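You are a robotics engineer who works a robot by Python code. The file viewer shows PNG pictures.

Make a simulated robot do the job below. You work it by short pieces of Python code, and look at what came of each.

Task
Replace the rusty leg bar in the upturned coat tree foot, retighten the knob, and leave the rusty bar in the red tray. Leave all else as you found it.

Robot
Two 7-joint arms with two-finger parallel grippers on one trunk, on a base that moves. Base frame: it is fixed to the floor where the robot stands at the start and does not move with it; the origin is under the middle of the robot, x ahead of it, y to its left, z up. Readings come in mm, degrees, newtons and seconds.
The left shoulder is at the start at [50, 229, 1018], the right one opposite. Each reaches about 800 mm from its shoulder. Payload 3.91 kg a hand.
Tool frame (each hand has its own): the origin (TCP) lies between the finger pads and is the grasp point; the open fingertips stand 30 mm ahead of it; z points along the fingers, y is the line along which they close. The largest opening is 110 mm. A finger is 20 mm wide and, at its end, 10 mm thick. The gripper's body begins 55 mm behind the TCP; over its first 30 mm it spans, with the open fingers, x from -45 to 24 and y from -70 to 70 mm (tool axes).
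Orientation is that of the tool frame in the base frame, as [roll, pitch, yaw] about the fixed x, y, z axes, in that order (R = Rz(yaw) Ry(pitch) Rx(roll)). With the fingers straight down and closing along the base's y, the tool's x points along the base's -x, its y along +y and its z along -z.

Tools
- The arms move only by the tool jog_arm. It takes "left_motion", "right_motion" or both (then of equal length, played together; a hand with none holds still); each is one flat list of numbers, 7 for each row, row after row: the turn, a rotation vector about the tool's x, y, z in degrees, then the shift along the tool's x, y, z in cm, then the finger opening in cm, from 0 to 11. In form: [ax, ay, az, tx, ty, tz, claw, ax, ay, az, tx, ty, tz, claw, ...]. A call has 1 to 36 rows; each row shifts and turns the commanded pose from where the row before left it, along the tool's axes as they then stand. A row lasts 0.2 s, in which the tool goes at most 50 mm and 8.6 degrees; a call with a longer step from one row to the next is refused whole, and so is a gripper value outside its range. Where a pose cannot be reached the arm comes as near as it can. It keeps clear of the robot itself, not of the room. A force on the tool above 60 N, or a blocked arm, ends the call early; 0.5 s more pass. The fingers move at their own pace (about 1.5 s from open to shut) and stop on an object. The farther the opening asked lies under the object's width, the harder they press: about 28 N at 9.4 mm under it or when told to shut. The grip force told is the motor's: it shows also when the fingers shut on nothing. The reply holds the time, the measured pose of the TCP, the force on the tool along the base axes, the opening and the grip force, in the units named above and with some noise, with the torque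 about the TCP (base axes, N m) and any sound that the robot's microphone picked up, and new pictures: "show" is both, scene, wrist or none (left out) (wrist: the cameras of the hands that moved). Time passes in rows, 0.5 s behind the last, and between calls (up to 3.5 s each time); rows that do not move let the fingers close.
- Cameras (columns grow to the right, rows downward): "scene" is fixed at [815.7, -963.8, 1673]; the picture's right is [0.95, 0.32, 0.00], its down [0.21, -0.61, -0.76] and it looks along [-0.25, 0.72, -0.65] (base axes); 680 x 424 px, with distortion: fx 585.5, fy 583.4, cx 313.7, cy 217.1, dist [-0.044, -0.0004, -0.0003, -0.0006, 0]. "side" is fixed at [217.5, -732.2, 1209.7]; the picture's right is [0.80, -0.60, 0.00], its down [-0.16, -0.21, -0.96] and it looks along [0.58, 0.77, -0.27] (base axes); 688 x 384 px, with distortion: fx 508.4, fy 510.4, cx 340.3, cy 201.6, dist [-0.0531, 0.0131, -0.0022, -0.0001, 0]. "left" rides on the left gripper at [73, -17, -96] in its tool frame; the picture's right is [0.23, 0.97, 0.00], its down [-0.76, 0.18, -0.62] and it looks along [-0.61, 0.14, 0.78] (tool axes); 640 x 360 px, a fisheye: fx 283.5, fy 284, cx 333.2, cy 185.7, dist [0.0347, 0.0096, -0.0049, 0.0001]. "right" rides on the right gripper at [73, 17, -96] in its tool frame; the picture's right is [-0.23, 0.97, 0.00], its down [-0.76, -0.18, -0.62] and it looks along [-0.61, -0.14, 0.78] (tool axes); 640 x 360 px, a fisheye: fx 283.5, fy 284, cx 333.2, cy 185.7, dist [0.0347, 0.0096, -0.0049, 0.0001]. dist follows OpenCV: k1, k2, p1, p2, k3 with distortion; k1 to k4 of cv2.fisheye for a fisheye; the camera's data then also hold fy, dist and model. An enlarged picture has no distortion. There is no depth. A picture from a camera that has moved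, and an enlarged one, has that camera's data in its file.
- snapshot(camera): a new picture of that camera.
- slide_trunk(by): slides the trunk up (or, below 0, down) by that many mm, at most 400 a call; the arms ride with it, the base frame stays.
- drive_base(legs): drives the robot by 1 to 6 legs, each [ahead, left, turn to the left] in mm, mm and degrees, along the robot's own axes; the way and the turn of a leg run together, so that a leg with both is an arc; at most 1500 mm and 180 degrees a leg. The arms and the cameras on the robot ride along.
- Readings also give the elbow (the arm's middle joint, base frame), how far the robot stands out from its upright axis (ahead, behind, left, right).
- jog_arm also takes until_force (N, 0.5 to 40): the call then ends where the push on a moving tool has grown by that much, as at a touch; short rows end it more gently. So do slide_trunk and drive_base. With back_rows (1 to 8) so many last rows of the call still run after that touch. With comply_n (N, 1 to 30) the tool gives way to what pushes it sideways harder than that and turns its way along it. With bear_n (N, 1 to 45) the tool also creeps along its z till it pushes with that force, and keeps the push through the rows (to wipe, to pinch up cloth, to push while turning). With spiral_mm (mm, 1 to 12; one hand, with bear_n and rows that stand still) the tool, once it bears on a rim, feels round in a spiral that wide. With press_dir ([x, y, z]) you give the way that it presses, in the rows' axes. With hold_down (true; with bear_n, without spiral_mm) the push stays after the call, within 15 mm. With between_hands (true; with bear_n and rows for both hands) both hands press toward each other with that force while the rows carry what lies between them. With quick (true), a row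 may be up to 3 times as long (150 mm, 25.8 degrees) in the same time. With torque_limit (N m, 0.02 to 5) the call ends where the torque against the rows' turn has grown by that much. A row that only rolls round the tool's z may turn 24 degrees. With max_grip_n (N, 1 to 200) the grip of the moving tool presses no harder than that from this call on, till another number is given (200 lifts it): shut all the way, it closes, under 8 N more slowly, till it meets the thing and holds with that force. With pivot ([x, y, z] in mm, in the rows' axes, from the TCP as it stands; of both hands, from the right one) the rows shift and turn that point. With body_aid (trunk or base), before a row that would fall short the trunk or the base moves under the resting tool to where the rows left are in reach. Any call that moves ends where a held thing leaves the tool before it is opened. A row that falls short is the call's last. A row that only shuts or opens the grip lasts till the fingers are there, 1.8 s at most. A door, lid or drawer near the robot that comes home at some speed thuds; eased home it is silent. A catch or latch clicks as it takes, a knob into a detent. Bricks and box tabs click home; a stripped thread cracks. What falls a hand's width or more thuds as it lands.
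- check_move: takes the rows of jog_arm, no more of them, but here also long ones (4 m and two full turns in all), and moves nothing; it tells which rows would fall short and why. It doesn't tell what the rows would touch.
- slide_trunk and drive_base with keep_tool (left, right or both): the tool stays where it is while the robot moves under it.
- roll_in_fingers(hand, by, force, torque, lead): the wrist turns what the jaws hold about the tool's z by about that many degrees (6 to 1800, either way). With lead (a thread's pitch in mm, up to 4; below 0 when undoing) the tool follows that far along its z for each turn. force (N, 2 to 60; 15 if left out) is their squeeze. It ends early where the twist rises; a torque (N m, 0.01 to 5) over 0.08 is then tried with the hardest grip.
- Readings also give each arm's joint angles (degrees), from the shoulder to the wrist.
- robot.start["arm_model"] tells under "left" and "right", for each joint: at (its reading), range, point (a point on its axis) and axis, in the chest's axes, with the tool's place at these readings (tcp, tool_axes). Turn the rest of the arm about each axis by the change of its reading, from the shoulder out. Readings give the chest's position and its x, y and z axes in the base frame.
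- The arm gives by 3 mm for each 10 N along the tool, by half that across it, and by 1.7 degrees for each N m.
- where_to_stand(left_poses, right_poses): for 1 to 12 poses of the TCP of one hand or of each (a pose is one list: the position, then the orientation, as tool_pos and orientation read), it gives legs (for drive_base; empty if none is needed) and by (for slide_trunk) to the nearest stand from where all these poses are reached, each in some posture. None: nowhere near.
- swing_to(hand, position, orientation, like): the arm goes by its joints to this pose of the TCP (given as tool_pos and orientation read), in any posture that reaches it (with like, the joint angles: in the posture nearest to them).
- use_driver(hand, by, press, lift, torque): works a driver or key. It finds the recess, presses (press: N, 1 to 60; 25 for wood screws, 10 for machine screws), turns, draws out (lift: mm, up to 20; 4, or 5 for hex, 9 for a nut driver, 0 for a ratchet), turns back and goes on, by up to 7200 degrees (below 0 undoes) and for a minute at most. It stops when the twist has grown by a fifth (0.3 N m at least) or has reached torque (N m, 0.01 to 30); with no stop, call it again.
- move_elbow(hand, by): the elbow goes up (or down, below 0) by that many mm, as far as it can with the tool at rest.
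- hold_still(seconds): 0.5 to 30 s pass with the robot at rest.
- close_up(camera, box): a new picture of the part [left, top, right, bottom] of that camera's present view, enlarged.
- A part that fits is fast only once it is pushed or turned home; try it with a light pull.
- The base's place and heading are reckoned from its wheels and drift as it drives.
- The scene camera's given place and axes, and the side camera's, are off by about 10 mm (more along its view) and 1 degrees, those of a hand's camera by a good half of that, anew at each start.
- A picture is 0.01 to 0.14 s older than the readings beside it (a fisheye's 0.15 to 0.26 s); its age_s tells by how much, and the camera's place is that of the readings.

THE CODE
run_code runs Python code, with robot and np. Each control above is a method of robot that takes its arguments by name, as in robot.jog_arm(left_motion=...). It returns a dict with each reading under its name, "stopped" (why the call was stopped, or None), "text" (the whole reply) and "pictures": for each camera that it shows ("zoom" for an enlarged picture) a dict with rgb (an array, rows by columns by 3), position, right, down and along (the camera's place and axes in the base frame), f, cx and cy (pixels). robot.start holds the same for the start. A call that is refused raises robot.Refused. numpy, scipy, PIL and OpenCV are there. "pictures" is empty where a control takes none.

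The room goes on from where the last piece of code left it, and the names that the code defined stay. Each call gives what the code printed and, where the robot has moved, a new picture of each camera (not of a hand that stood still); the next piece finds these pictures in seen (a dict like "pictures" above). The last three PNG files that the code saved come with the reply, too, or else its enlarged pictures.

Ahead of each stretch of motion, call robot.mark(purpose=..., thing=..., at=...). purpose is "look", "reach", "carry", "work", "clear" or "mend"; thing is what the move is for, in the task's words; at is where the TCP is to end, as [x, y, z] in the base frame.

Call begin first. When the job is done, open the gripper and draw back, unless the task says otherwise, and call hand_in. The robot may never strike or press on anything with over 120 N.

Request:
begin()

```text
The code runs in /workdir/runs/start0.
time_s: 0.0
left_tool_pos: [508.4, 31.0, 1041.8]
left_orientation: [180.0, 0.0, 180.0]
left_ft_force: [0.3, -0.2, -0.5]
left_torque: [-0.01, 0.0, -0.01]
left_opening: 110.0
left_gripper_force: 0.1
left_joint angles: [110.6, 8.6, -81.5, 61.7, -76.8, 109.4, -123.1]
left_elbow: [340.4, 256.8, 1127.9]
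right_tool_pos: [369.7, -306.8, 1100.2]
right_orientation: [-179.9, 0.0, 179.9]
right_ft_force: [0.9, 0.5, -1.1]
right_torque: [-0.03, 0.01, 0.0]
right_opening: 109.8
right_gripper_force: 0.1
right_joint angles: [-13.2, 131.8, 38.8, 98.8, -46.0, 100.1, -147.5]
right_elbow: [115.0, -454.8, 1225.4]
trunk travel left (down, up): [-238.0, 265.0]
robot x, y, heading: [1.3, -0.8, -0.1]
stands out: [556.0, 295.0, 323.0, 526.0]
chest position: [-0.1, -0.6, 1018.1]
chest axes: [[1.0, 0.0, 0.0], [0.0, 1.0, 0.0], [0.0, 0.0, 1.0]]
at 0 s; pictures: scene, right, left, side
```

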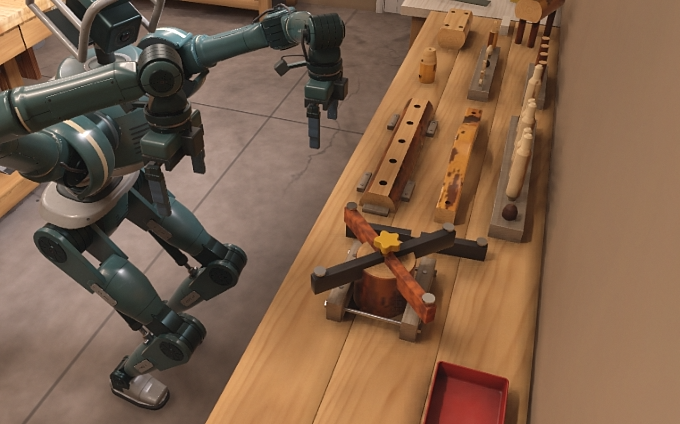

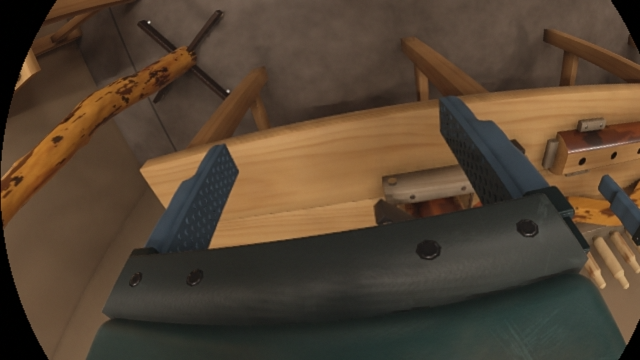

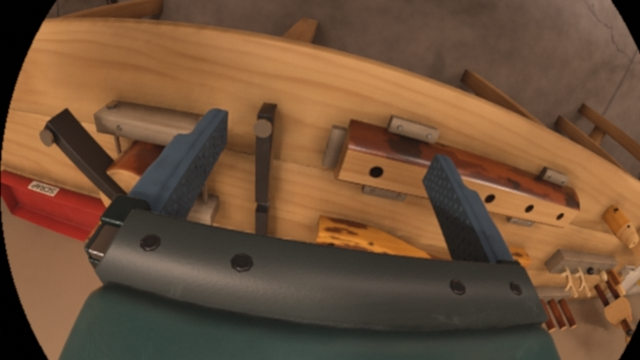

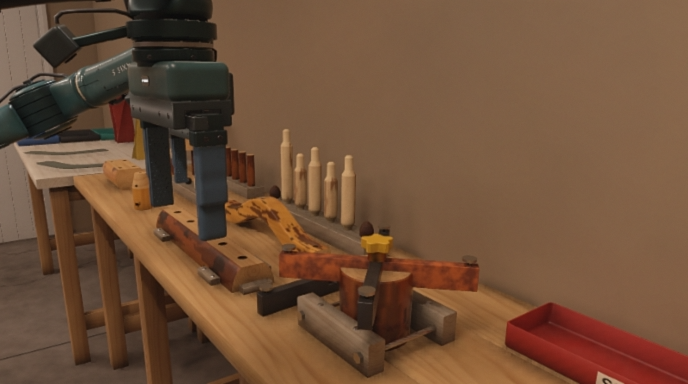

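```python
from PIL import Image
print(robot.start.keys())
print(robot.start['arm_model'])
a=robot.close_up(camera='scene',box=[295,185,505,355]); 
b=robot.close_up(camera='side',box=[245,215,495,384])
print(a.keys()); 
for k,v in a['pictures']['zoom'].items():
    print(k, v if k!='rgb' else v.shape)
for c,p in robot.start['pictures'].items():
    print(c,{k:(v if k!='rgb' else v.shape) for k,v in p.items()})
```

```text
dict_keys(['stopped', 'text', 'time_s', 'left_tool_pos', 'left_orientation', 'left_ft_force', 'left_torque', 'left_opening', 'left_gripper_force', 'left_joint angles', 'left_elbow', 'right_tool_pos', 'right_orientation', 'right_ft_force', 'right_torque', 'right_opening', 'right_gripper_force', 'right_joint angles', 'right_elbow', 'trunk travel left (down, up)', 'robot x, y, heading', 'stands out', 'chest position', 'chest axes', 'pictures', 'arm_model'])
{'left': {'at': [110.56, 8.62, -81.53, 61.68, -76.79, 109.39, -123.14], 'range': [[-66.0, 170.0], [-23.0, 147.0], [-147.0, 147.0], [2.0, 144.0], [-164.0, 164.0], [-115.0, 115.0], [-172.0, 172.0]], 'point': [[50.0, 164.6, 0.0], [50.0, 229.0, 0.0], [136.1, 242.9, 32.3], [338.7, 255.9, 111.4], [403.7, 192.0, 147.6], [508.9, 30.9, 215.4], [508.9, 30.9, 160.4]], 'axis': [[0.0, -1.0, 0.0], [-0.3512, 0.0, 0.9363], [-0.9257, -0.1498, -0.3472], [0.368, -0.1457, -0.9183], [-0.5157, 0.7898, -0.332], [0.8373, 0.5468, 0.0], [-0.0001, 0.0, 1.0]], 'slides': [False, False, False, False, False, False, False], 'tcp': [508.9, 30.9, 25.4], 'tool_axes': [[-1.0, -0.0001, -0.0001], [-0.0001, 1.0, 0.0], [0.0001, 0.0, -1.0]]}, 'right': {'at': [-13.17, 131.83, 38.84, 98.79, -46.03, 100.09, -147.52], 'range': [[-66.0, 170.0], [-23.0, 147.0], [-147.0, 147.0], [2.0, 144.0], [-164.0, 164.0], [-115.0, 115.0], [-172.0, 172.0]], 'point':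 [[50.0, -164.6, 0.0], [50.0, -229.0, 0.0], [64.1, -298.3, 60.4], [114.4, -451.6, 206.9], [199.9, -414.5, 237.4], [369.5, -306.9, 273.1], [369.5, -307.0, 218.1]], 'axis': [[0.0, -1.0, 0.0], [-0.9737, 0.0, 0.2278], [0.1519, -0.7451, 0.6494], [-0.4784, 0.5195, 0.708], [0.8316, 0.5271, 0.175], [-0.5353, 0.8447, -0.0009], [0.0004, -0.0008, -1.0]], 'slides': [False, False, False, False, False, False, False], 'tcp': [369.6, -307.1, 83.1], 'tool_axes': [[-1.0, 0.002, -0.0004], [0.002, 1.0, -0.0008], [0.0004, -0.0008, -1.0]]}}
dict_keys(['stopped', 'text', '2.46 times; it has an f, cx and cy of its own', 'pictures'])
position [ 815.7 -963.8 1673. ]
right [0.9459 0.3245 0.    ]
down [ 0.2106 -0.614  -0.7607]
along [-0.2468  0.7195 -0.6491]
f 1442.5
cx 125.3
cy 79.6
age_s 0.027
rgb (423, 680, 3)
scene {'position': array([ 815.7, -963.8, 1673. ]), 'right': array([0.9459, 0.3245, 0.    ]), 'down': array([ 0.2106, -0.614 , -0.7607]), 'along': array([-0.2468,  0.7195, -0.6491]), 'f': 585.5, 'cx': 313.7, 'cy': 217.1, 'fy': 583.4, 'dist': array([-0.044 , -0.0004, -0.0003, -0.0006,  0.    ]), 'model': 'radial', 'age_s': 0.027, 'rgb': (424, 680, 3)}
right {'position': array([ 297.4, -289.5, 1196.6]), 'right': array([ 0.23  ,  0.9732, -0.0012]), 'down': array([ 0.7612, -0.1791,  0.6232]), 'along': array([ 0.6063, -0.1443, -0.782 ]), 'f': 283.5, 'cx': 333.2, 'cy': 185.7, 'fy': 284.0, 'dist': array([ 0.0347,  0.0096, -0.0049,  0.0001]), 'model': 'fisheye', 'age_s': 0.212, 'rgb': (360, 640, 3)}
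left {'position': array([ 436.3,   13.3, 1137.2]), 'right': array([-2.274e-01,  9.738e-01,  5.000e-04]), 'down': array([0.7614, 0.1775, 0.6234]), 'along': array([ 0.607 ,  0.1421, -0.7819]), 'f': 283.5, 'cx': 333.2, 'cy': 185.7, 'fy': 284.0, 'dist': array([ 0.0347,  0.0096, -0.0049,  0.0001]), 'model': 'fisheye', 'age_s': 0.172, 'rgb': (360, 640, 3)}
side {'position': array([ 217.5, -732.2, 1209.7]), 'right': array([ 0.8006, -0.5992,  0.    ]), 'down': array([-0.1598, -0.2136, -0.9638]), 'along': array([ 0.5775,  0.7716, -0.2668]), 'f': 508.4, 'cx': 340.3, 'cy': 201.6, 'fy': 510.4, 'dist': array([-0.0531,  0.0131, -0.0022, -0.0001,  0.    ]), 'model': 'radial', 'age_s': 0.043, 'rgb': (384, 688, 3)}
at 0 s; pictures: 002_zoom.png, 003_zoom.png
```

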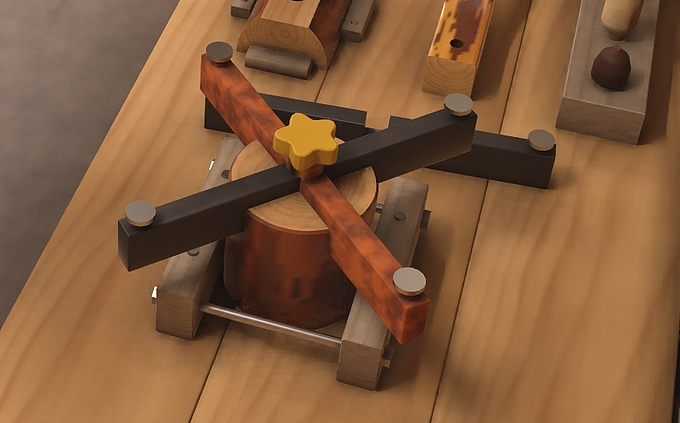

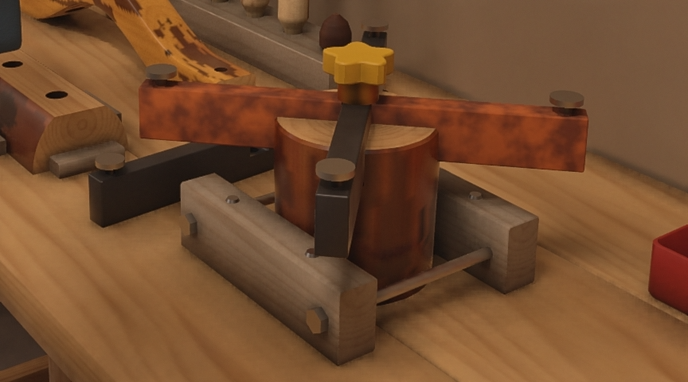

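```python
Z={}
Z['s1']=a['pictures']['zoom'];Z['d1']=b['pictures']['zoom']
Z['s2']=robot.close_up(camera='scene',box=[335,210,445,280])['pictures']['zoom']
Z['d2']=robot.close_up(camera='side',box=[318,225,432,289])['pictures']['zoom']
Z['l2']=robot.close_up(camera='left',box=[160,90,380,240])['pictures']['zoom']
```

```text
at 0 s; pictures: 004_zoom.png, 005_zoom.png, 006_zoom.png
```

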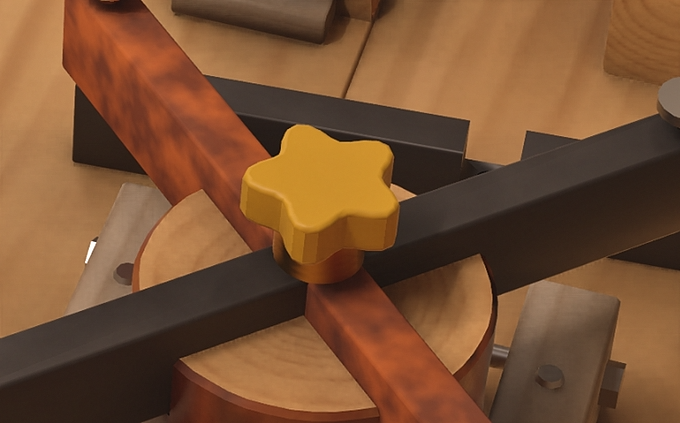

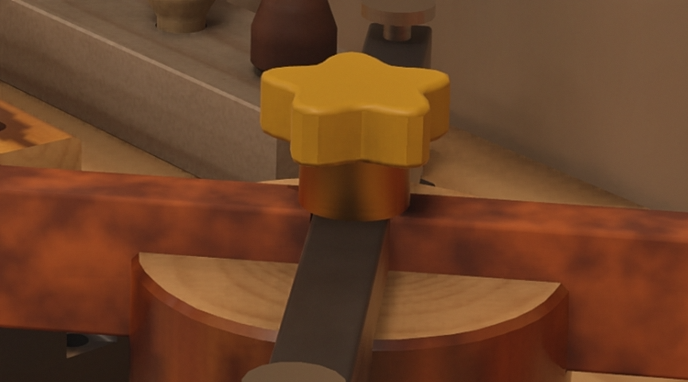

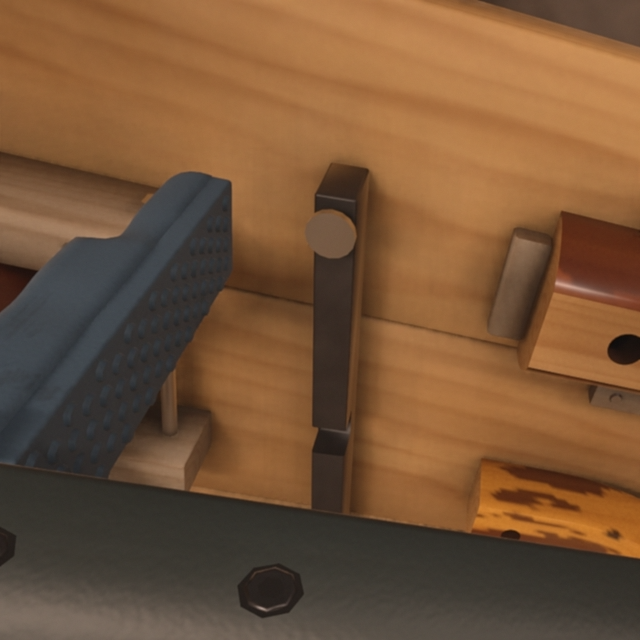

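```python
import cv2
from scipy.spatial.transform import Rotation as Rot
np.set_printoptions(precision=2,suppress=True,linewidth=150)
def ray(p,u,v):
    fy=p.get('fy',p['f'])
    K=np.array([[p['f'],0,p['cx']],[0,fy,p['cy']],[0,0,1.]])
    m=p.get('model')
    pt=np.array([[[u,v]]],float)
    if m=='fisheye': x,y=cv2.fisheye.undistortPoints(pt,K,np.array(p['dist'],float))[0,0]
    elif m=='radial': x,y=cv2.undistortPoints(pt,K,np.array(p['dist'],float))[0,0]
    else: x,y=(u-p['cx'])/p['f'],(v-p['cy'])/fy
    d=x*np.array(p['right'])+y*np.array(p['down'])+np.array(p['along'])
    return np.array(p['position'],float),d/np.linalg.norm(d)
def proj(p,X):
    X=np.atleast_2d(np.array(X,float))
    fy=p.get('fy',p['f'])
    K=np.array([[p['f'],0,p['cx']],[0,fy,p['cy']],[0,0,1.]])
    Xc=(X-p['position'])@np.array([p['right'],p['down'],p['along']]).T
    m=p.get('model')
    if m=='fisheye': return cv2.fisheye.projectPoints(Xc[None],np.zeros(3),np.zeros(3),K,np.array(p['dist'],float))[0][0]
    return cv2.projectPoints(Xc,np.zeros(3),np.zeros(3),K,np.array(p['dist'],float) if m=='radial' else None)[0][:,0]
def tri(*obs):
    A=np.zeros((3,3));b=np.zeros(3);rs=[ray(*o) for o in obs]
    for o,d in rs:
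        M=np.eye(3)-np.outer(d,d);A+=M;b+=M@o
    X=np.linalg.solve(A,b)
    return X,[round(float(np.linalg.norm(np.cross(X-o,d))),1) for o,d in rs]
def onz(p,u,v,z):
    o,d=ray(p,u,v);return o+d*(z-o[2])/d[2]
P0=robot.start['pictures']
pts={'rustA':[(Z['s1'],219,50),(Z['d1'],160,69)],
'rustB':[(Z['s1'],409,279),(Z['d1'],567,96)],
'blkA':[(Z['s1'],140,211),(Z['d1'],335,166)],
'blkB':[(Z['s1'],458,102),(Z['d1'],375,27)],
'knob':[(Z['s2'],320,175),(Z['d2'],356,82)],
'spareA':[(Z['l2'],331,234),(Z['d1'],110,158)],
'clampL_near_bot_r':[(Z['s1'],192,339),(Z['d1'],374,349)],
'clampL_near_bot_l':[(Z['s1'],156,331),(Z['d1'],337,365)],
'clampR_near_bot_l':[(Z['s1'],337,381),(Z['d1'],503,294)],
'clampR_near_bot_r':[(Z['s1'],376,390),(Z['d1'],534,280)],
}
for k,o in pts.items(): print(k,*tri(*o))
Z['s3']=robot.close_up(camera='scene',box=[390,330,540,424])['pictures']['zoom']
Z['d3']=robot.close_up(camera='side',box=[490,274,688,384])['pictures']['zoom']
Z['l3']=robot.close_up(camera='left',box=[0,90,200,260])['pictures']['zoom']
```

```text
rustA [596.04 -89.57 935.07] [2.2, 2.2]
rustB [ 785.87 -285.98  934.45] [4.6, 4.6]
blkA [ 593.17 -282.56  935.75] [2.4, 2.4]
blkB [789.31 -91.96 931.21] [6.1, 6.1]
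knob [ 689.73 -189.47  956.5 ] [3.5, 3.5]
spareA [591.26 -31.02 848.96] [4.8, 4.8]
clampL_near_bot_r [ 633.11 -274.06  798.99] [3.5, 3.5]
clampL_near_bot_l [ 604.11 -274.16  798.75] [2.5, 2.5]
clampR_near_bot_l [ 747.16 -275.88  796.79] [3.8, 3.8]
clampR_near_bot_r [ 776.66 -276.58  797.98] [4.6, 4.6]
at 0 s; pictures: 007_zoom.png, 008_zoom.png, 009_zoom.png
```

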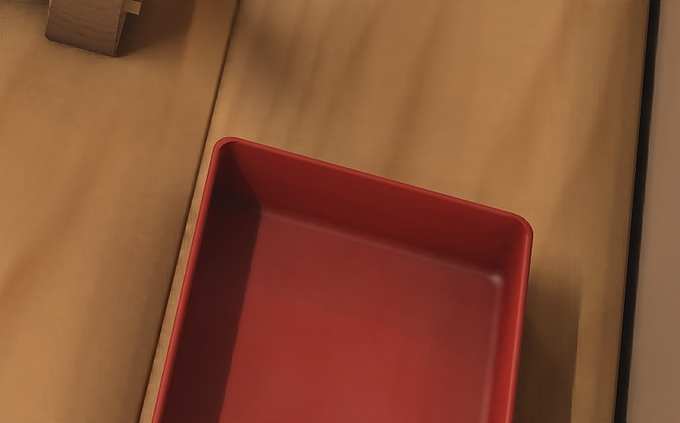

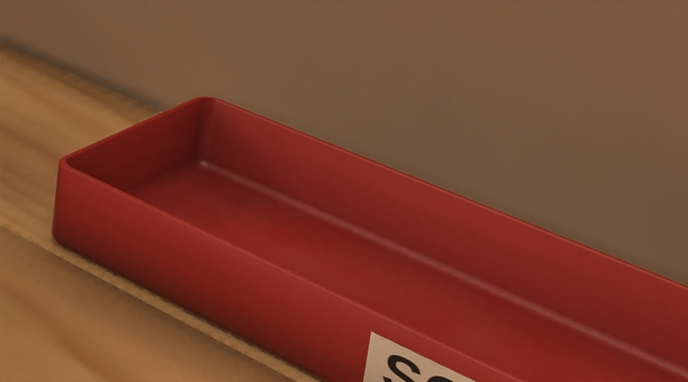

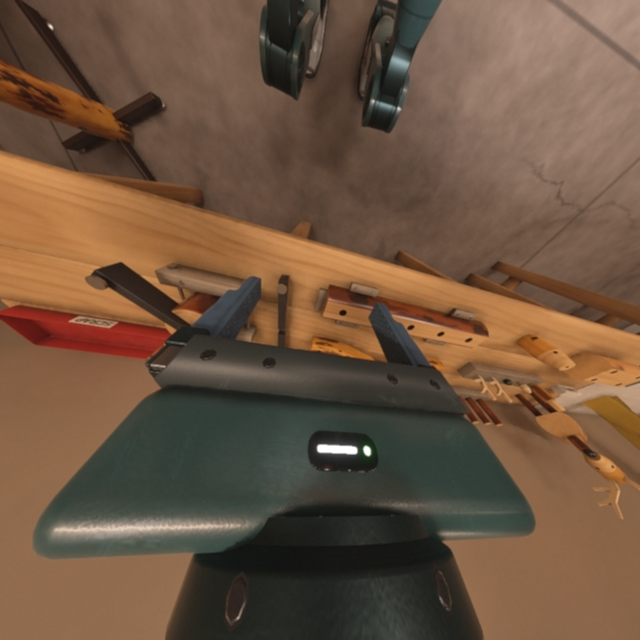

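```python
for k,o in {'tray_near_top':[(Z['s3'],219,138),(Z['d3'],60,161)],'tray_far_top':[(Z['s3'],530,221),(Z['d3'],205,97)],'tray_far_floor':[(Z['s3'],498,278),(Z['d3'],203,163)]}.items(): print(k,*tri(*o))
for uv in [(207,420),(300,249),(425,20)]: print('edge',onz(P0['scene'],*uv,800))
for uv in [(245,384),(160,277),(76,177)]: print('edge side',onz(P0['side'],*uv,800))
for uv in [(141,168),(300,122),(560,87)]: print('edge right',onz(P0['right'],*uv,800))
for uv in [(527,420),(548,200)]: print('back edge',onz(P0['scene'],*uv,800))
print({k:v for k,v in Z['l3'].items() if k!='rgb'})
for uv in [(0,313),(37,343),(150,327)]: print('tray l',onz(Z['l3'],*uv,845))
print('spareB',onz(Z['s1'],541,138,845),'notch',onz(Z['s2'],469,121,838),onz(Z['s2'],528,131,838))
print('spare l',onz(Z['l2'],331,234,845),onz(Z['l2'],331,428,838),onz(Z['l2'],329,454,838))
Z['s4']=robot.close_up(camera='scene',box=[0,100,340,424])['pictures']['zoom']
Z['r3']=robot.close_up(camera='right',box=[20,90,220,260])['pictures']['zoom']
Z['d4']=robot.close_up(camera='side',box=[0,150,340,384])['pictures']['zoom']
```

```text
tray_near_top [ 824.24 -334.87  837.74] [4.7, 4.7]
tray_far_top [ 942.07 -333.22  834.17] [6.2, 6.2]
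tray_far_floor [ 937.23 -339.02  802.28] [6.1, 6.1]
edge [ 485.28 -539.53  800.  ]
edge [ 490.34 -106.44  800.  ]
edge [ 508.65 1251.06  800.  ]
edge side [ 462.74 -194.08  800.  ]
edge side [484.22 219.48 800.  ]
edge side [ 521.21 1309.05  800.  ]
edge right [ 474.98 -720.65  800.  ]
edge right [ 471.07 -383.69  800.  ]
edge right [484.17  64.05 800.  ]
back edge [ 983.58 -370.67  800.  ]
back edge [994.76 246.09 800.  ]
{'position': array([ 436.3,   13.3, 1137.2]), 'right': array([-0.23,  0.97,  0.  ]), 'down': array([0.76, 0.18, 0.62]), 'along': array([ 0.61,  0.14, -0.78]), 'f': 149.2, 'cx': 319.8, 'cy': 319.8, 'age_s': 0.172}
tray l [ 817.93 -690.12  845.  ]
tray l [ 928.94 -700.71  845.  ]
tray l [ 786.81 -358.59  845.  ]
spareB [857.49  -3.96 845.  ] notch [710.69 -10.65 838.  ] [731.62  -9.12 838.  ]
spare l [598.9  -32.93 845.  ] [722.85 -25.5  838.  ] [743.44 -25.17 838.  ]
at 0 s; pictures: 010_zoom.png, 011_zoom.png, 012_zoom.png
```

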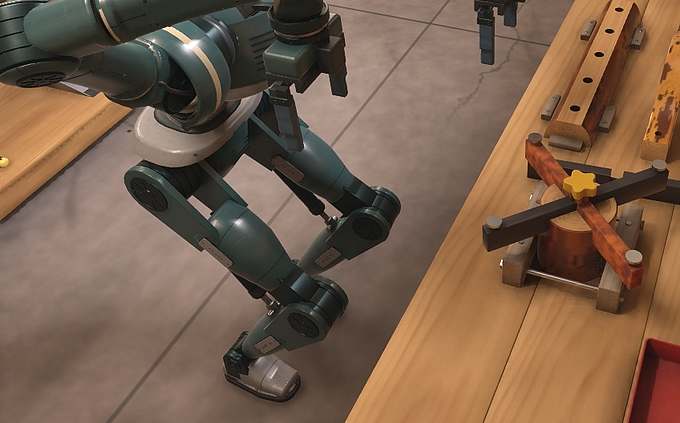

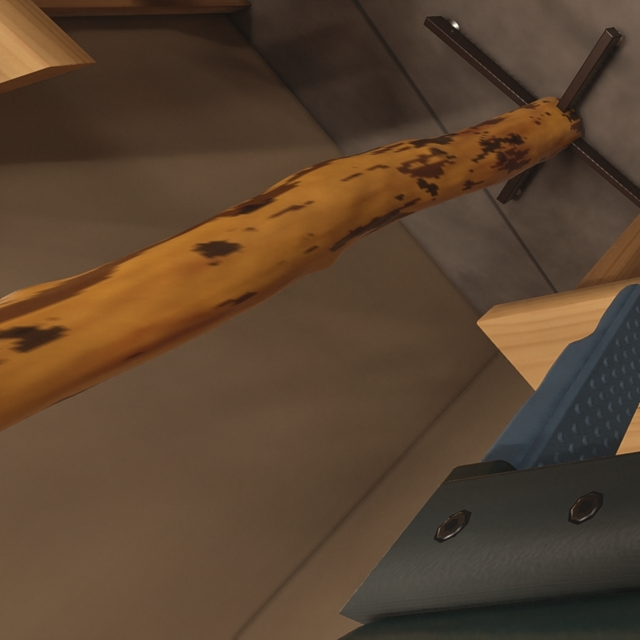

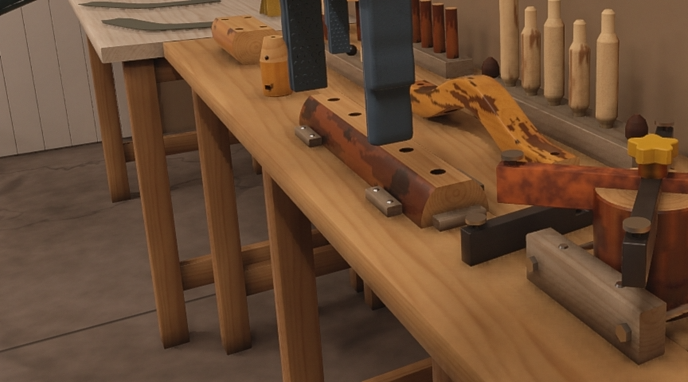

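```python
print('tree foot',onz(P0['right'],180,62,30))
print('legs',onz(P0['right'],262,72,0),onz(P0['right'],410,42,0),onz(P0['right'],548,35,0))
print('knee',[onz(Z['s4'],345,305,z) for z in (350,400,450)], 'toe',onz(Z['s4'],298,392,10))
print('knee tri',tri((Z['s4'],346,305),(Z['l3'],283,97)))
L=[[690,-189,955,180,0,135],[690,-189,1040,180,0,135],[690,-189,955,180,0,180],[690,-189,955,180,0,90]]
R=[[706,-173,942,180,0,224],[706,-173,1010,180,0,224],[706,-205,942,180,0,134],[650,-440,845,180,0,224],[745,-22,845,180,0,183],[745,-22,1020,180,0,183],[878,-530,850,180,0,90]]
for l,r in [(L,R),(L,R[:-1])]:
    print(robot.where_to_stand(left_poses=l,right_poses=r)['text'])
print(robot.where_to_stand(right_poses=R)['text'])
print(robot.where_to_stand(left_poses=L)['text'])
```

```text
tree foot [ 374.95 -999.01   30.  ]
legs [ 545.81 -665.22    0.  ] [559.5  -26.52   0.  ] [584.78 665.3    0.  ]
knee [array([186.88, -86.19, 350.  ]), array([ 210.65, -119.36,  400.  ]), array([ 234.41, -152.53,  450.  ])] toe [  38.51 -140.61   10.  ]
knee tri (array([ 233.91, -138.46,  429.89]), [6.6, 6.6])
legs: None
by: None
legs: None
by: None
legs: [[225.0, -150.0, 0.0], [0.0, 0.0, 30.0]]
by: 100.0
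legs: [[225.0, -225.0, 0.0]]
by: 100.0
at 0 s; pictures: scene, side
```

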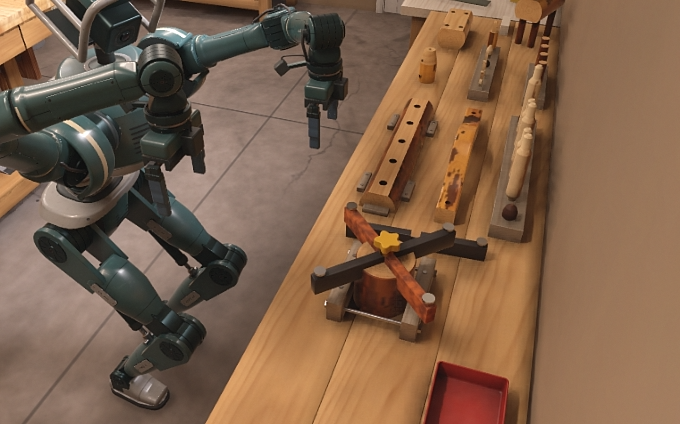

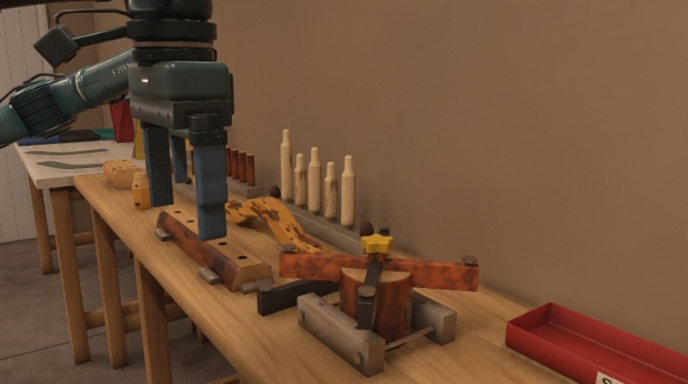

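```python
from scipy.optimize import least_squares
AM=robot.start['arm_model']
def rodr(a,th):
    a=np.array(a)/np.linalg.norm(a);K=np.array([[0,-a[2],a[1]],[a[2],0,-a[0]],[-a[1],a[0],0]])
    return np.eye(3)+np.sin(th)*K+(1-np.cos(th))*K@K
def fk(h,q):
    m=AM[h];Rm=np.eye(3);t=np.zeros(3);ps=[]
    for i in range(7):
        p=np.array(m['point'][i]);ps.append(Rm@p+t)
        Ri=rodr(m['axis'][i],np.radians(q[i]-m['at'][i]))
        t=t+Rm@(p-Ri@p);Rm=Rm@Ri
    return Rm@np.array(m['tcp'])+t,Rm@np.array(m['tool_axes']).T,ps
def RM(o): return Rot.from_euler('xyz',o,degrees=True).as_matrix()
def ik(h,pos,Rt,stand,q0=None,marg=6):
    bx,by,hd,cz=stand;Rb=RM([0,0,hd])
    p=Rb.T@(np.array(pos)-[bx,by,cz]);Rr=Rb.T@Rt
    rg=np.array(AM[h]['range']);q0=np.array(AM[h]['at'] if q0 is None else q0,float)
    q0=np.clip(q0,rg[:,0]+marg+.1,rg[:,1]-marg-.1)
    def f(q):
        P,Rq,_=fk(h,q)
        return np.r_[P-p,200*Rot.from_matrix(Rr.T@Rq).as_rotvec(),0.01*(q-q0)]
    s=least_squares(f,q0,bounds=(rg[:,0]+marg,rg[:,1]-marg),max_nfev=60)
    return s.x,np.linalg.norm(s.fun[:6])
for h in AM:
    p=np.array(AM[h]['point']);print(np.linalg.norm(p[3]-p[1]),np.linalg.norm(p[5]-p[3]))
for stand in [(270,-190,0,1120),(290,-150,0,1120),(270,-190,15,1120),(250,-200,20,1120)]:
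    print(stand)
    for h,PP in (('left',L),('right',R)):
        q=None
        for P in PP:
            q,e=ik(h,P[:3],RM(P[3:]),stand,q);print('  ',h,P,q.round(0),round(e,1))
```

```text
310.61432677840213 300.6809604880229
310.6537139646008 300.6601736179902
(270, -190, 0, 1120)
   left [690, -189, 955, 180, 0, 135] [  93.   16.  -89.   97.  -87.   92. -144.] 0.0
   left [690, -189, 1040, 180, 0, 135] [ 100.   15.  -83.   93.  -79.   99. -145.] 0.0
   left [690, -189, 955, 180, 0, 180] [ 93.  16. -89.  97. -87.  91. -99.] 0.0
   left [690, -189, 955, 180, 0, 90] [ 102.   15.  -99.  108.  -90.   82. -166.] 58.8
   right [706, -173, 942, 180, 0, 224] [ -60.  141.   62.  120.  -76.   50. -150.] 129.0
   right [706, -173, 1010, 180, 0, 224] [ -60.  141.   71.  117.  -71.   59. -151.] 117.3
   right [706, -205, 942, 180, 0, 134] [-60. 141.  61. 119. -75.  53. -62.] 106.4
   right [650, -440, 845, 180, 0, 224] [ -60.  132.   35.  120.  -87.   53. -163.] 0.0
   right [745, -22, 845, 180, 0, 183] [ -60.  141.   54.  124.  -84.   29. -105.] 283.5
   right [745, -22, 1020, 180, 0, 183] [ -60.  141.   72.  119.  -72.   43. -107.] 239.5
   right [878, -530, 850, 180, 0, 90] [-60. 141.  26.  81. -55.  44. -73.] 72.8
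(290, -150, 0, 1120)
   left [690, -189, 955, 180, 0, 135] [  93.    9.  -89.   95.  -87.   91. -139.] 0.0
   left [690, -189, 1040, 180, 0, 135] [ 101.    8.  -82.   91.  -79.   99. -140.] 0.0
   left [690, -189, 955, 180, 0, 180] [ 94.   9. -90.  95. -86.  91. -94.] 0.0
   left [690, -189, 955, 180, 0, 90] [  97.    9.  -93.  104.  -90.   87. -166.] 46.6
   right [706, -173, 942, 180, 0, 224] [ -60.  141.   61.  121.  -75.   55. -150.] 95.2
   right [706, -173, 1010, 180, 0, 224] [ -60.  141.   72.  118.  -70.   65. -151.] 83.8
   right [706, -205, 942, 180, 0, 134] [-60. 141.  60. 120. -75.  58. -62.] 73.1
   right [650, -440, 845, 180, 0, 224] [ -54.  125.   27.  123.  -90.   53. -166.] 3.2
   right [745, -22, 845, 180, 0, 183] [ -60.  141.   52.  125.  -84.   31. -104.] 247.6
   right [745, -22, 1020, 180, 0, 183] [ -60.  141.   72.  119.  -72.   47. -107.] 203.3
   right [878, -530, 850, 180, 0, 90] [-60. 141.  22.  77. -50.  45. -79.] 54.4
(270, -190, 15, 1120)
   left [690, -189, 955, 180, 0, 135] [  93.   -4.  -89.   81.  -87.   91. -155.] 0.0
   left [690, -189, 1040, 180, 0, 135] [ 101.   -5.  -83.   77.  -80.   99. -157.] 0.0
   left [690, -189, 955, 180, 0, 180] [  94.   -4.  -90.   81.  -86.   90. -111.] 0.0
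   left [690, -189, 955, 180, 0, 90] [ 109.   -2. -105.  101.  -90.   70. -166.] 84.9
   right [706, -173, 942, 180, 0, 224] [ -60.  141.   59.  116.  -74.   62. -141.] 48.1
   right [706, -173, 1010, 180, 0, 224] [ -60.  141.   70.  112.  -69.   74. -141.] 36.7
   right [706, -205, 942, 180, 0, 134] [-60. 141.  58. 116. -74.  65. -52.] 25.6
   right [650, -440, 845, 180, 0, 224] [ -33.  111.    5.  131.  -96.   56. -159.] 0.0
   right [745, -22, 845, 180, 0, 183] [-60. 141.  49. 118. -81.  34. -98.] 197.3
   right [745, -22, 1020, 180, 0, 183] [ -60.  141.   70.  111.  -71.   55. -101.] 153.0
   right [878, -530, 850, 180, 0, 90] [-60. 141.   4.  70. -30.  49. -88.] 0.2
(250, -200, 20, 1120)
   left [690, -189, 955, 180, 0, 135] [  94.  -10.  -90.   70.  -87.   91. -164.] 0.0
   left [690, -189, 1040, 180, 0, 135] [ 102.  -12.  -83.   66.  -81.   98. -166.] 0.0
   left [690, -189, 955, 180, 0, 180] [  94.  -10.  -90.   70.  -86.   90. -119.] 0.0
   left [690, -189, 955, 180, 0, 90] [ 115.   -8. -112.   99.  -90.   59. -166.] 101.7
   right [706, -173, 942, 180, 0, 224] [ -60.  141.   57.  112.  -73.   64. -140.] 30.5
   right [706, -173, 1010, 180, 0, 224] [ -60.  141.   68.  108.  -69.   78. -141.] 19.0
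   right [706, -205, 942, 180, 0, 134] [-60. 141.  56. 112. -73.  67. -52.] 8.3
   right [650, -440, 845, 180, 0, 224] [ -26.  122.  -10.  131.  -91.   43. -158.] 0.0
   right [745, -22, 845, 180, 0, 183] [-60. 141.  47. 114. -79.  36. -98.] 178.4
   right [745, -22, 1020, 180, 0, 183] [ -60.  141.   68.  107.  -70.   58. -101.] 134.1
   right [878, -530, 850, 180, 0, 90] [-60. 128.  15.  69. -47.  55. -80.] 0.0
at 0 s; pictures: none, as the robot has not moved
```

```python
rng=np.random.default_rng(0)
stand=(260,-190,0,1120)
rg=np.array(AM['right']['range'])
for i in range(20):
    q,e=ik('right',R[0][:3],RM(R[0][3:]),stand,rng.uniform(rg[:,0],rg[:,1]))
    if e<1: print(q.round(0),fk('right',q)[2][3].round(0))
for stand in [(260,-190,0,1120),(290,-190,0,1120),(260,-190,10,1120),(240,-190,15,1120)]:
    print(stand)
    q=[100,15,-85,95,-85,95,-130]
    for P in R:
        q,e=ik('right',P[:3],RM(P[3:]),stand,q);print('  ',P,q.round(0),round(e,1),fk('right',q)[2][3].round(0))
```

```text
[  86.   11.  -83.   88.  -94.   96. -147.] [ 358. -269.  -17.]
[ 104.   10. -105.   88.  -76.   78. -149.] [ 351. -263.   68.]
[  74.    8.  -67.   88.   72. -109.   30.] [ 349. -253.  -80.]
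[  74.    8.  -67.   88.   72. -109.   30.] [ 349. -253.  -80.]
[  77.    9.  -71.   88.   76. -106.   31.] [ 352. -258.  -65.]
[  74.    8.  -67.   88.   72. -109.   30.] [ 349. -253.  -80.]
[  74.    8.  -67.   88.   72. -109.   30.] [ 349. -253.  -80.]
[  93.   11.  -91.   88.  -87.   89. -147.] [ 358. -270.   15.]
(260, -190, 0, 1120)
   [706, -173, 942, 180, 0, 224] [  92.   11.  -90.   88.  -88.   90. -147.] 0.0 [ 358. -270.   10.]
   [706, -173, 1010, 180, 0, 224] [  98.   11.  -85.   86.  -83.   96. -148.] 0.0 [ 355. -267.   44.]
   [706, -205, 942, 180, 0, 134] [ 93.  17. -91.  93. -88.  90. -58.] 0.0 [ 352. -301.   13.]
   [650, -440, 845, 180, 0, 224] [  90.   60. -106.  117.  -98.   75. -165.] 0.0 [ 223. -487.   -6.]
   [745, -22, 845, 180, 0, 183] [  79.  -17.  -90.   49. -100.   82. -117.] 17.9 [ 335. -119.  -57.]
   [745, -22, 1020, 180, 0, 183] [ 102.  -17.  -90.   49.  -79.   91. -117.] 18.2 [ 334. -119.   59.]
   [878, -530, 850, 180, 0, 90] [ 85.  31. -99.  42. -84.  79. -80.] 0.0 [ 324. -373.  -26.]
(290, -190, 0, 1120)
   [706, -173, 942, 180, 0, 224] [  92.   13.  -90.   95.  -88.   90. -142.] 0.0 [ 357. -278.   10.]
   [706, -173, 1010, 180, 0, 224] [  98.   12.  -85.   93.  -82.   96. -142.] 0.0 [ 354. -275.   45.]
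   [706, -205, 942, 180, 0, 134] [ 93.  18. -91. 100. -87.  89. -53.] 0.0 [ 350. -308.   14.]
   [650, -440, 845, 180, 0, 224] [  88.   63. -106.  124. -100.   76. -162.] 0.0 [ 206. -497.  -10.]
   [745, -22, 845, 180, 0, 183] [  78.  -17.  -90.   54. -101.   84. -112.] 8.6 [ 334. -119.  -60.]
   [745, -22, 1020, 180, 0, 183] [ 103.  -17.  -90.   53.  -78.   92. -112.] 8.9 [ 334. -119.   63.]
   [878, -530, 850, 180, 0, 90] [  87.   39. -102.   57.  -84.   77.  -72.] 0.0 [ 302. -409.  -17.]
(260, -190, 10, 1120)
   [706, -173, 942, 180, 0, 224] [  92.   25.  -90.   99.  -88.   90. -140.] 0.0 [ 339. -343.    9.]
   [706, -173, 1010, 180, 0, 224] [  98.   25.  -86.   97.  -82.   97. -141.] 0.0 [ 337. -340.   42.]
   [706, -205, 942, 180, 0, 134] [ 93.  31. -91. 103. -88.  90. -52.] 0.0 [ 326. -372.   12.]
   [650, -440, 845, 180, 0, 224] [  86.   77. -103.  126. -101.   77. -163.] 0.0 [ 141. -526.  -12.]
   [745, -22, 845, 180, 0, 183] [  82.   -7.  -95.   55.  -94.   82. -110.] 0.0 [ 353. -173.  -44.]
   [745, -22, 1020, 180, 0, 183] [  98.   -7.  -85.   55.  -85.   98. -111.] 0.0 [ 352. -173.   47.]
   [878, -530, 850, 180, 0, 90] [ 82.  52. -91.  60. -90.  80. -72.] 0.0 [ 254. -462.  -30.]
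(240, -190, 15, 1120)
   [706, -173, 942, 180, 0, 224] [  92.   32.  -90.  100.  -88.   91. -141.] 0.0 [ 324. -375.    9.]
   [706, -173, 1010, 180, 0, 224] [  98.   31.  -86.   98.  -82.   97. -141.] 0.0 [ 323. -372.   40.]
   [706, -205, 942, 180, 0, 134] [ 93.  38. -91. 104. -88.  90. -53.] 0.0 [ 308. -402.   11.]
   [650, -440, 845, 180, 0, 224] [  84.   83. -102.  125. -101.   76. -165.] 0.0 [ 108. -534.  -10.]
   [745, -22, 845, 180, 0, 183] [  82.    0.  -94.   58.  -94.   82. -110.] 0.0 [ 357. -210.  -43.]
   [745, -22, 1020, 180, 0, 183] [  98.    0.  -86.   57.  -85.   98. -110.] 0.0 [ 357. -209.   46.]
   [878, -530, 850, 180, 0, 90] [ 81.  57. -92.  58. -89.  80. -74.] 0.0 [ 233. -479.  -28.]
at 0 s; pictures: none, as the robot has not moved
```

```python
def rel(P,stand):
    bx,by,hd,cz=stand;p=RM([0,0,hd]).T@(np.array(P[:3])-[bx,by,cz])+[0,0,1018]
    return [*map(float,p),P[3],P[4],P[5]-hd]
for stand in [(255,-190,12,1118),(270,-190,12,1118),(280,-180,10,1118),(265,-170,15,1118)]:
    print(stand)
    for h,PP in (('left',L[:3]),('right',R)):
        for P in PP:
            r=robot.where_to_stand(**{h+'_poses':[rel(P,stand)]});print('  ',h,P,r['legs'],r['by'])
```

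```text
(255, -190, 12, 1118)
   left [690, -189, 955, 180, 0, 135] [] 0.0
   left [690, -189, 1040, 180, 0, 135] [[75.0, 0.0, 0.0]] 0.0
   left [690, -189, 955, 180, 0, 180] [] 0.0
   right [706, -173, 942, 180, 0, 224] [] 0.0
   right [706, -173, 1010, 180, 0, 224] [] 0.0
   right [706, -205, 942, 180, 0, 134] [] 0.0
   right [650, -440, 845, 180, 0, 224] [] 0.0
   right [745, -22, 845, 180, 0, 183] [[75.0, 75.0, 0.0]] 0.0
   right [745, -22, 1020, 180, 0, 183] [[75.0, 0.0, 0.0]] 100.0
   right [878, -530, 850, 180, 0, 90] [[75.0, 0.0, 0.0]] 0.0
(270, -190, 12, 1118)
   left [690, -189, 955, 180, 0, 135] [] 0.0
   left [690, -189, 1040, 180, 0, 135] [] 0.0
   left [690, -189, 955, 180, 0, 180] [] 0.0
   right [706, -173, 942, 180, 0, 224] [] 0.0
   right [706, -173, 1010, 180, 0, 224] [] 0.0
   right [706, -205, 942, 180, 0, 134] [] 0.0
   right [650, -440, 845, 180, 0, 224] [] 0.0
   right [745, -22, 845, 180, 0, 183] [[75.0, 0.0, 0.0]] 0.0
   right [745, -22, 1020, 180, 0, 183] [[75.0, 0.0, 0.0]] 0.0
   right [878, -530, 850, 180, 0, 90] [[75.0, 0.0, 0.0]] 0.0
(280, -180, 10, 1118)
   left [690, -189, 955, 180, 0, 135] [] 0.0
   left [690, -189, 1040, 180, 0, 135] [] 0.0
   left [690, -189, 955, 180, 0, 180] [] 0.0
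   right [706, -173, 942, 180, 0, 224] [] 0.0
   right [706, -173, 1010, 180, 0, 224] [] 0.0
   right [706, -205, 942, 180, 0, 134] [] 0.0
   right [650, -440, 845, 180, 0, 224] [] 0.0
   right [745, -22, 845, 180, 0, 183] [[75.0, 0.0, 0.0]] 0.0
   right [745, -22, 1020, 180, 0, 183] [[75.0, 0.0, 0.0]] 0.0
   right [878, -530, 850, 180, 0, 90] [[75.0, 0.0, 0.0]] 0.0
(265, -170, 15, 1118)
   left [690, -189, 955, 180, 0, 135] [[0.0, -75.0, 0.0]] 0.0
   left [690, -189, 1040, 180, 0, 135] [[0.0, -75.0, 0.0]] 0.0
   left [690, -189, 955, 180, 0, 180] [[0.0, -75.0, 0.0]] 0.0
   right [706, -173, 942, 180, 0, 224] [] 0.0
   right [706, -173, 1010, 180, 0, 224] [] 0.0
   right [706, -205, 942, 180, 0, 134] [] 0.0
   right [650, -440, 845, 180, 0, 224] [] 0.0
   right [745, -22, 845, 180, 0, 183] [[75.0, 0.0, 0.0]] 0.0
   right [745, -22, 1020, 180, 0, 183] [[0.0, 0.0, 15.0]] 0.0
   right [878, -530, 850, 180, 0, 90] [[75.0, 0.0, 0.0]] 0.0
at 0 s; pictures: scene, side
```

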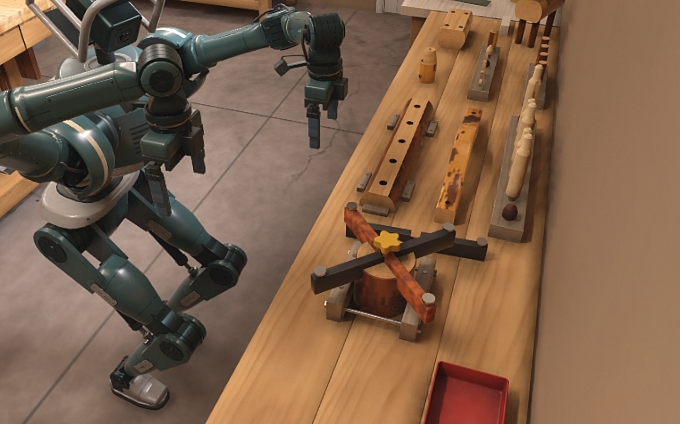

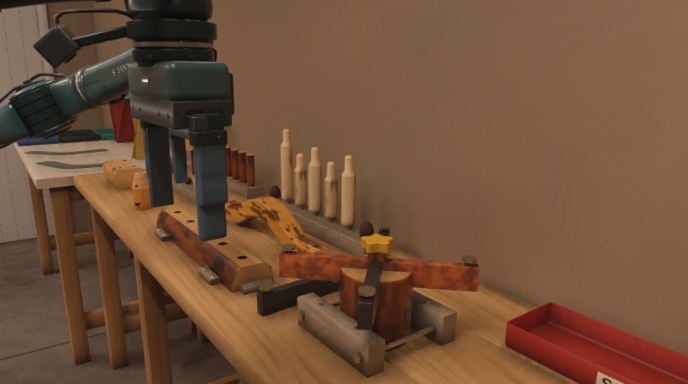

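```python
S=robot.start
def pose(h,r=None):
    r=S if r is None else r
    return np.array(r[h+'_tool_pos'],float),RM(r[h+'_orientation'])
def onerow(p0,R0,p1,R1,claw):
    return [*map(float,Rot.from_matrix(R0.T@R1).as_rotvec(degrees=True)),*map(float,R0.T@(np.array(p1)-p0)/10),float(claw)/10]
for stand in [(280,-190,12,1118),(300,-190,14,1118)]:
    print(stand)
    for h,P in [('right',R[4]),('right',R[5]),('right',R[6]),('left',L[1])]:
        Q=rel(P,stand)
        r=robot.check_move(**{h+'_motion':onerow(*pose(h),Q[:3],RM(Q[3:]),50)});print('  ',h,P,r['text'])
        r=robot.where_to_stand(**{h+'_poses':[Q]});print('  ',r['legs'],r['by'])
print('pelvis',[onz(Z['s4'],250,110,z) for z in (700,750,800)],[onz(Z['s4'],133,130,z) for z in (700,750,800)],[onz(Z['s4'],225,150,z) for z in (700,750,800)])
print('hip',[onz(Z['s4'],146,192,z) for z in (600,650,700)])
```

```text
(280, -190, 12, 1118)
   right [745, -22, 845, 180, 0, 183] right hand would fall short: row 1 (row 1: joint 1, 2 at its end (1 is at the shoulder); short by 254.0 mm and 4.0 degrees; another posture of the arm reaches the last pose; with body_aid the robot looks for a place from which the rows are in reach)
   [[75.0, 0.0, 0.0]] 0.0
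   right [745, -22, 1020, 180, 0, 183] right hand would fall short: row 1 (row 1: joint 1, 2 at its end (1 is at the shoulder); short by 218.0 mm and 4.0 degrees; the last pose is in reach with the trunk moved by 150.0 mm; with body_aid the robot looks for a place from which the rows are in reach)
   [[75.0, 0.0, 0.0]] 0.0
   right [878, -530, 850, 180, 0, 90] every row is in reach
   [[75.0, 0.0, 0.0]] 0.0
   left [690, -189, 1040, 180, 0, 135] every row is in reach
   [] 0.0
(300, -190, 14, 1118)
   right [745, -22, 845, 180, 0, 183] right hand would fall short: row 1 (row 1: joint 1, 2 at its end (1 is at the shoulder); short by 236.0 mm and 5.0 degrees; another posture of the arm reaches the last pose; with body_aid the robot looks for a place from which the rows are in reach)
   [[75.0, 0.0, 0.0]] 0.0
   right [745, -22, 1020, 180, 0, 183] right hand would fall short: row 1 (row 1: joint 2 at its end (1 is at the shoulder); short by 199.0 mm and 5.0 degrees; the last pose is in reach with the trunk moved by 50.0 mm; with body_aid the robot looks for a place from which the rows are in reach)
   [[75.0, 0.0, 0.0]] 0.0
   right [878, -530, 850, 180, 0, 90] every row is in reach
   [[0.0, -75.0, 0.0]] 0.0
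   left [690, -189, 1040, 180, 0, 135] every row is in reach
   [] 0.0
pelvis [array([-78.29,  82.89, 700.  ]), array([-32.35,  29.1 , 750.  ]), array([ 13.59, -24.68, 800.  ])] [array([-269.99,  -55.19,  700.  ]), array([-214.2 , -101.88,  750.  ]), array([-158.41, -148.57,  800.  ])] [array([-52.73, -48.43, 700.  ]), array([ -8.1 , -95.47, 750.  ]), array([  36.53, -142.51,  800.  ])]
hip [array([-219.59, -123.6 ,  600.  ]), array([-171.35, -162.76,  650.  ]), array([-123.11, -201.91,  700.  ])]
at 0 s; pictures: scene, side
```

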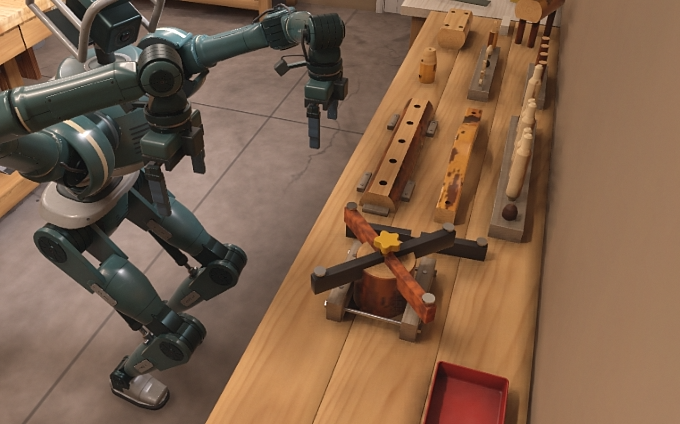

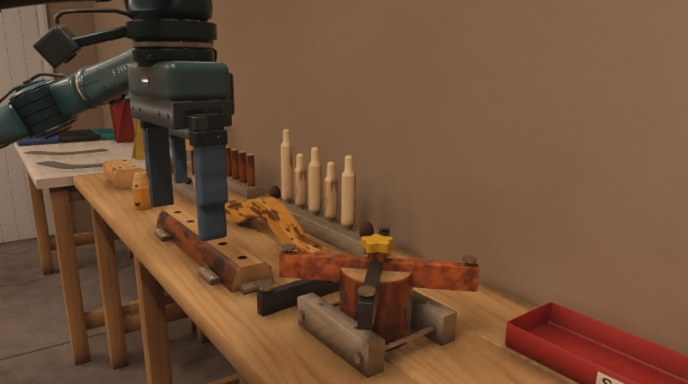

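```python
Z['r4']=robot.close_up(camera='right',box=[370,15,490,115])['pictures']['zoom']
Z['l4']=robot.close_up(camera='left',box=[260,0,350,70])['pictures']['zoom']
stand=(275,-190,12,1140)
for P in (R[4],R[5]):
    Q=rel(P,stand);Q[1]*=-1;Q[5]=180
    print(robot.check_move(left_motion=onerow(*pose('left'),Q[:3],RM(Q[3:]),50))['text'])
for P in L[:3]:
    Q=rel(P,stand)
    print(robot.check_move(left_motion=onerow(*pose('left'),Q[:3],RM(Q[3:]),50))['text'])
```

```text
every row is in reach
every row is in reach
every row is in reach
every row is in reach
every row is in reach
at 0 s; pictures: scene, side, 076_zoom.png, 077_zoom.png
```

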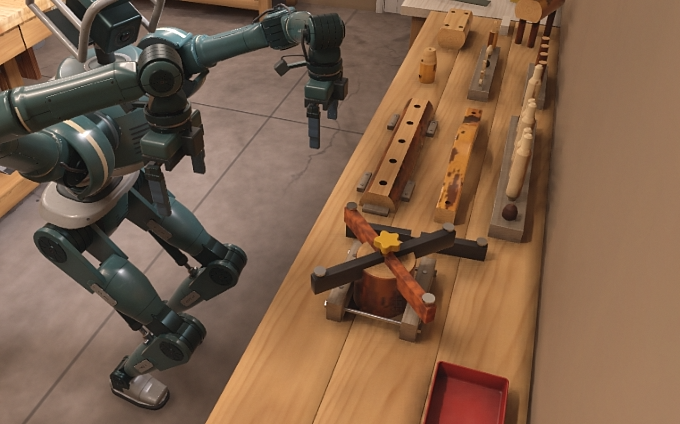

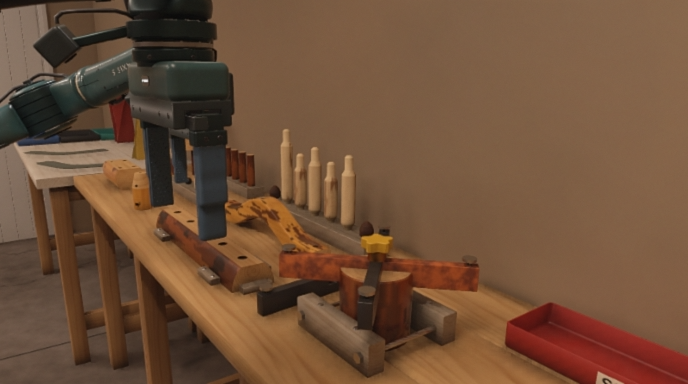

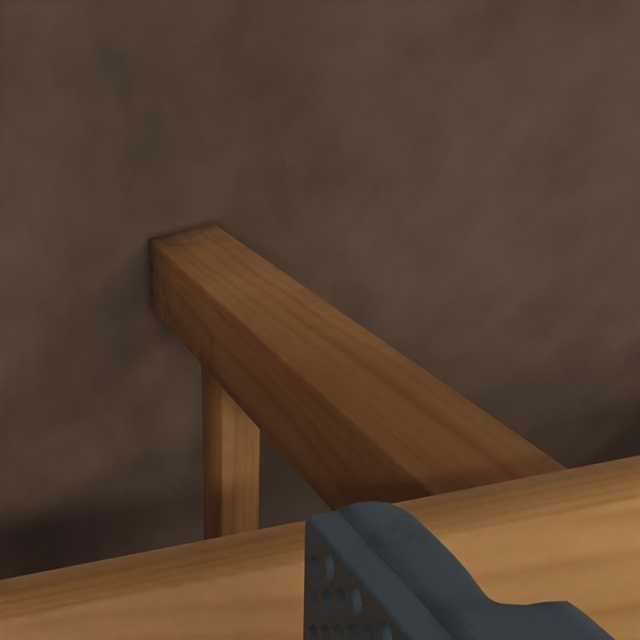

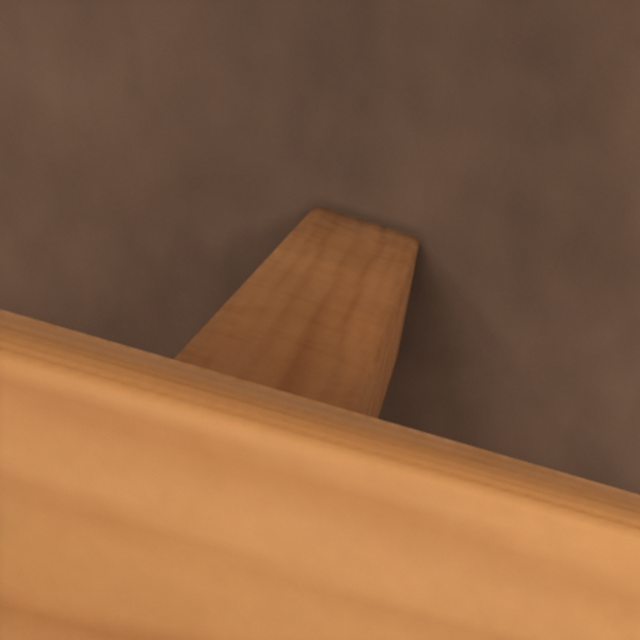

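```python
legs_=[onz(Z['r4'],150,238,0),onz(Z['r4'],216,225,0),onz(Z['l4'],315,207,0),onz(Z['l4'],419,239,0)]
print(legs_)
assert min(p[0] for p in legs_)>530
def st(r,hs=('left','right')):
    global S
    S=r
    print('t',r['time_s'],'stopped:',r['stopped'],'base',r.get('robot x, y, heading'),'chest',r.get('chest position'))
    for h in hs: print(' ',h,r[h+'_tool_pos'],r[h+'_orientation'],'F',r[h+'_ft_force'],'T',r[h+'_torque'],'open',r[h+'_opening'],r[h+'_gripper_force'],'q',r[h+'_joint angles'])
    for ln in r['text'].split('\n'):
        if not ln.startswith(('left_','right_','time_s','trunk travel','robot x','stands out','chest ')): print('  >',ln)
robot.mark(purpose='reach',thing='knob',at=[765,-55,1165])
st(robot.slide_trunk(by=125))
d=RM([0,0,-6])@np.array([274,-189,0])/np.sinc(6/180)
st(robot.drive_base(legs=[[float(d[0]),float(d[1]),12]]))
```

```text
[array([537.44, -62.77,   0.  ]), array([540.77,  -3.51,   0.  ]), array([558.73, -75.29,   0.  ]), array([560.33, -16.58,   0.  ])]
t 2.1 stopped: None base [1.3, -0.8, -0.1] chest [-0.2, -0.9, 1141.8]
  left [508.4, 30.8, 1166.8] [180.0, 0.0, 180.0] F [0.3, 1.6, -1.1] T [0.0, -0.02, 0.02] open 110.0 0.0 q [110.5, 8.6, -81.5, 61.8, -76.8, 109.4, -123.1]
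  right [369.1, -306.5, 1226.1] [-179.9, 0.0, 179.9] F [0.0, 0.0, 0.4] T [-0.02, -0.02, 0.03] open 109.8 0.0 q [-13.3, 131.8, 38.9, 98.8, -46.1, 100.1, -147.5]
t 4.9 stopped: None base [269.9, -188.5, 11.7] chest [271.4, -188.4, 1142.8]
  left [763.7, -54.4, 1167.8] [180.0, -0.1, -168.3] F [-0.1, -0.4, 0.5] T [0.01, 0.04, 0.0] open 110.0 0.1 q [110.6, 8.6, -81.5, 61.7, -76.8, 109.4, -123.1]
  right [696.1, -413.3, 1226.0] [-179.9, 0.0, -168.4] F [-0.2, 0.1, -0.6] T [-0.02, 0.02, 0.01] open 109.8 0.0 q [-13.2, 131.9, 39.0, 98.7, -46.0, 100.2, -147.5]
at 5 s; pictures: scene, right, left, side
```

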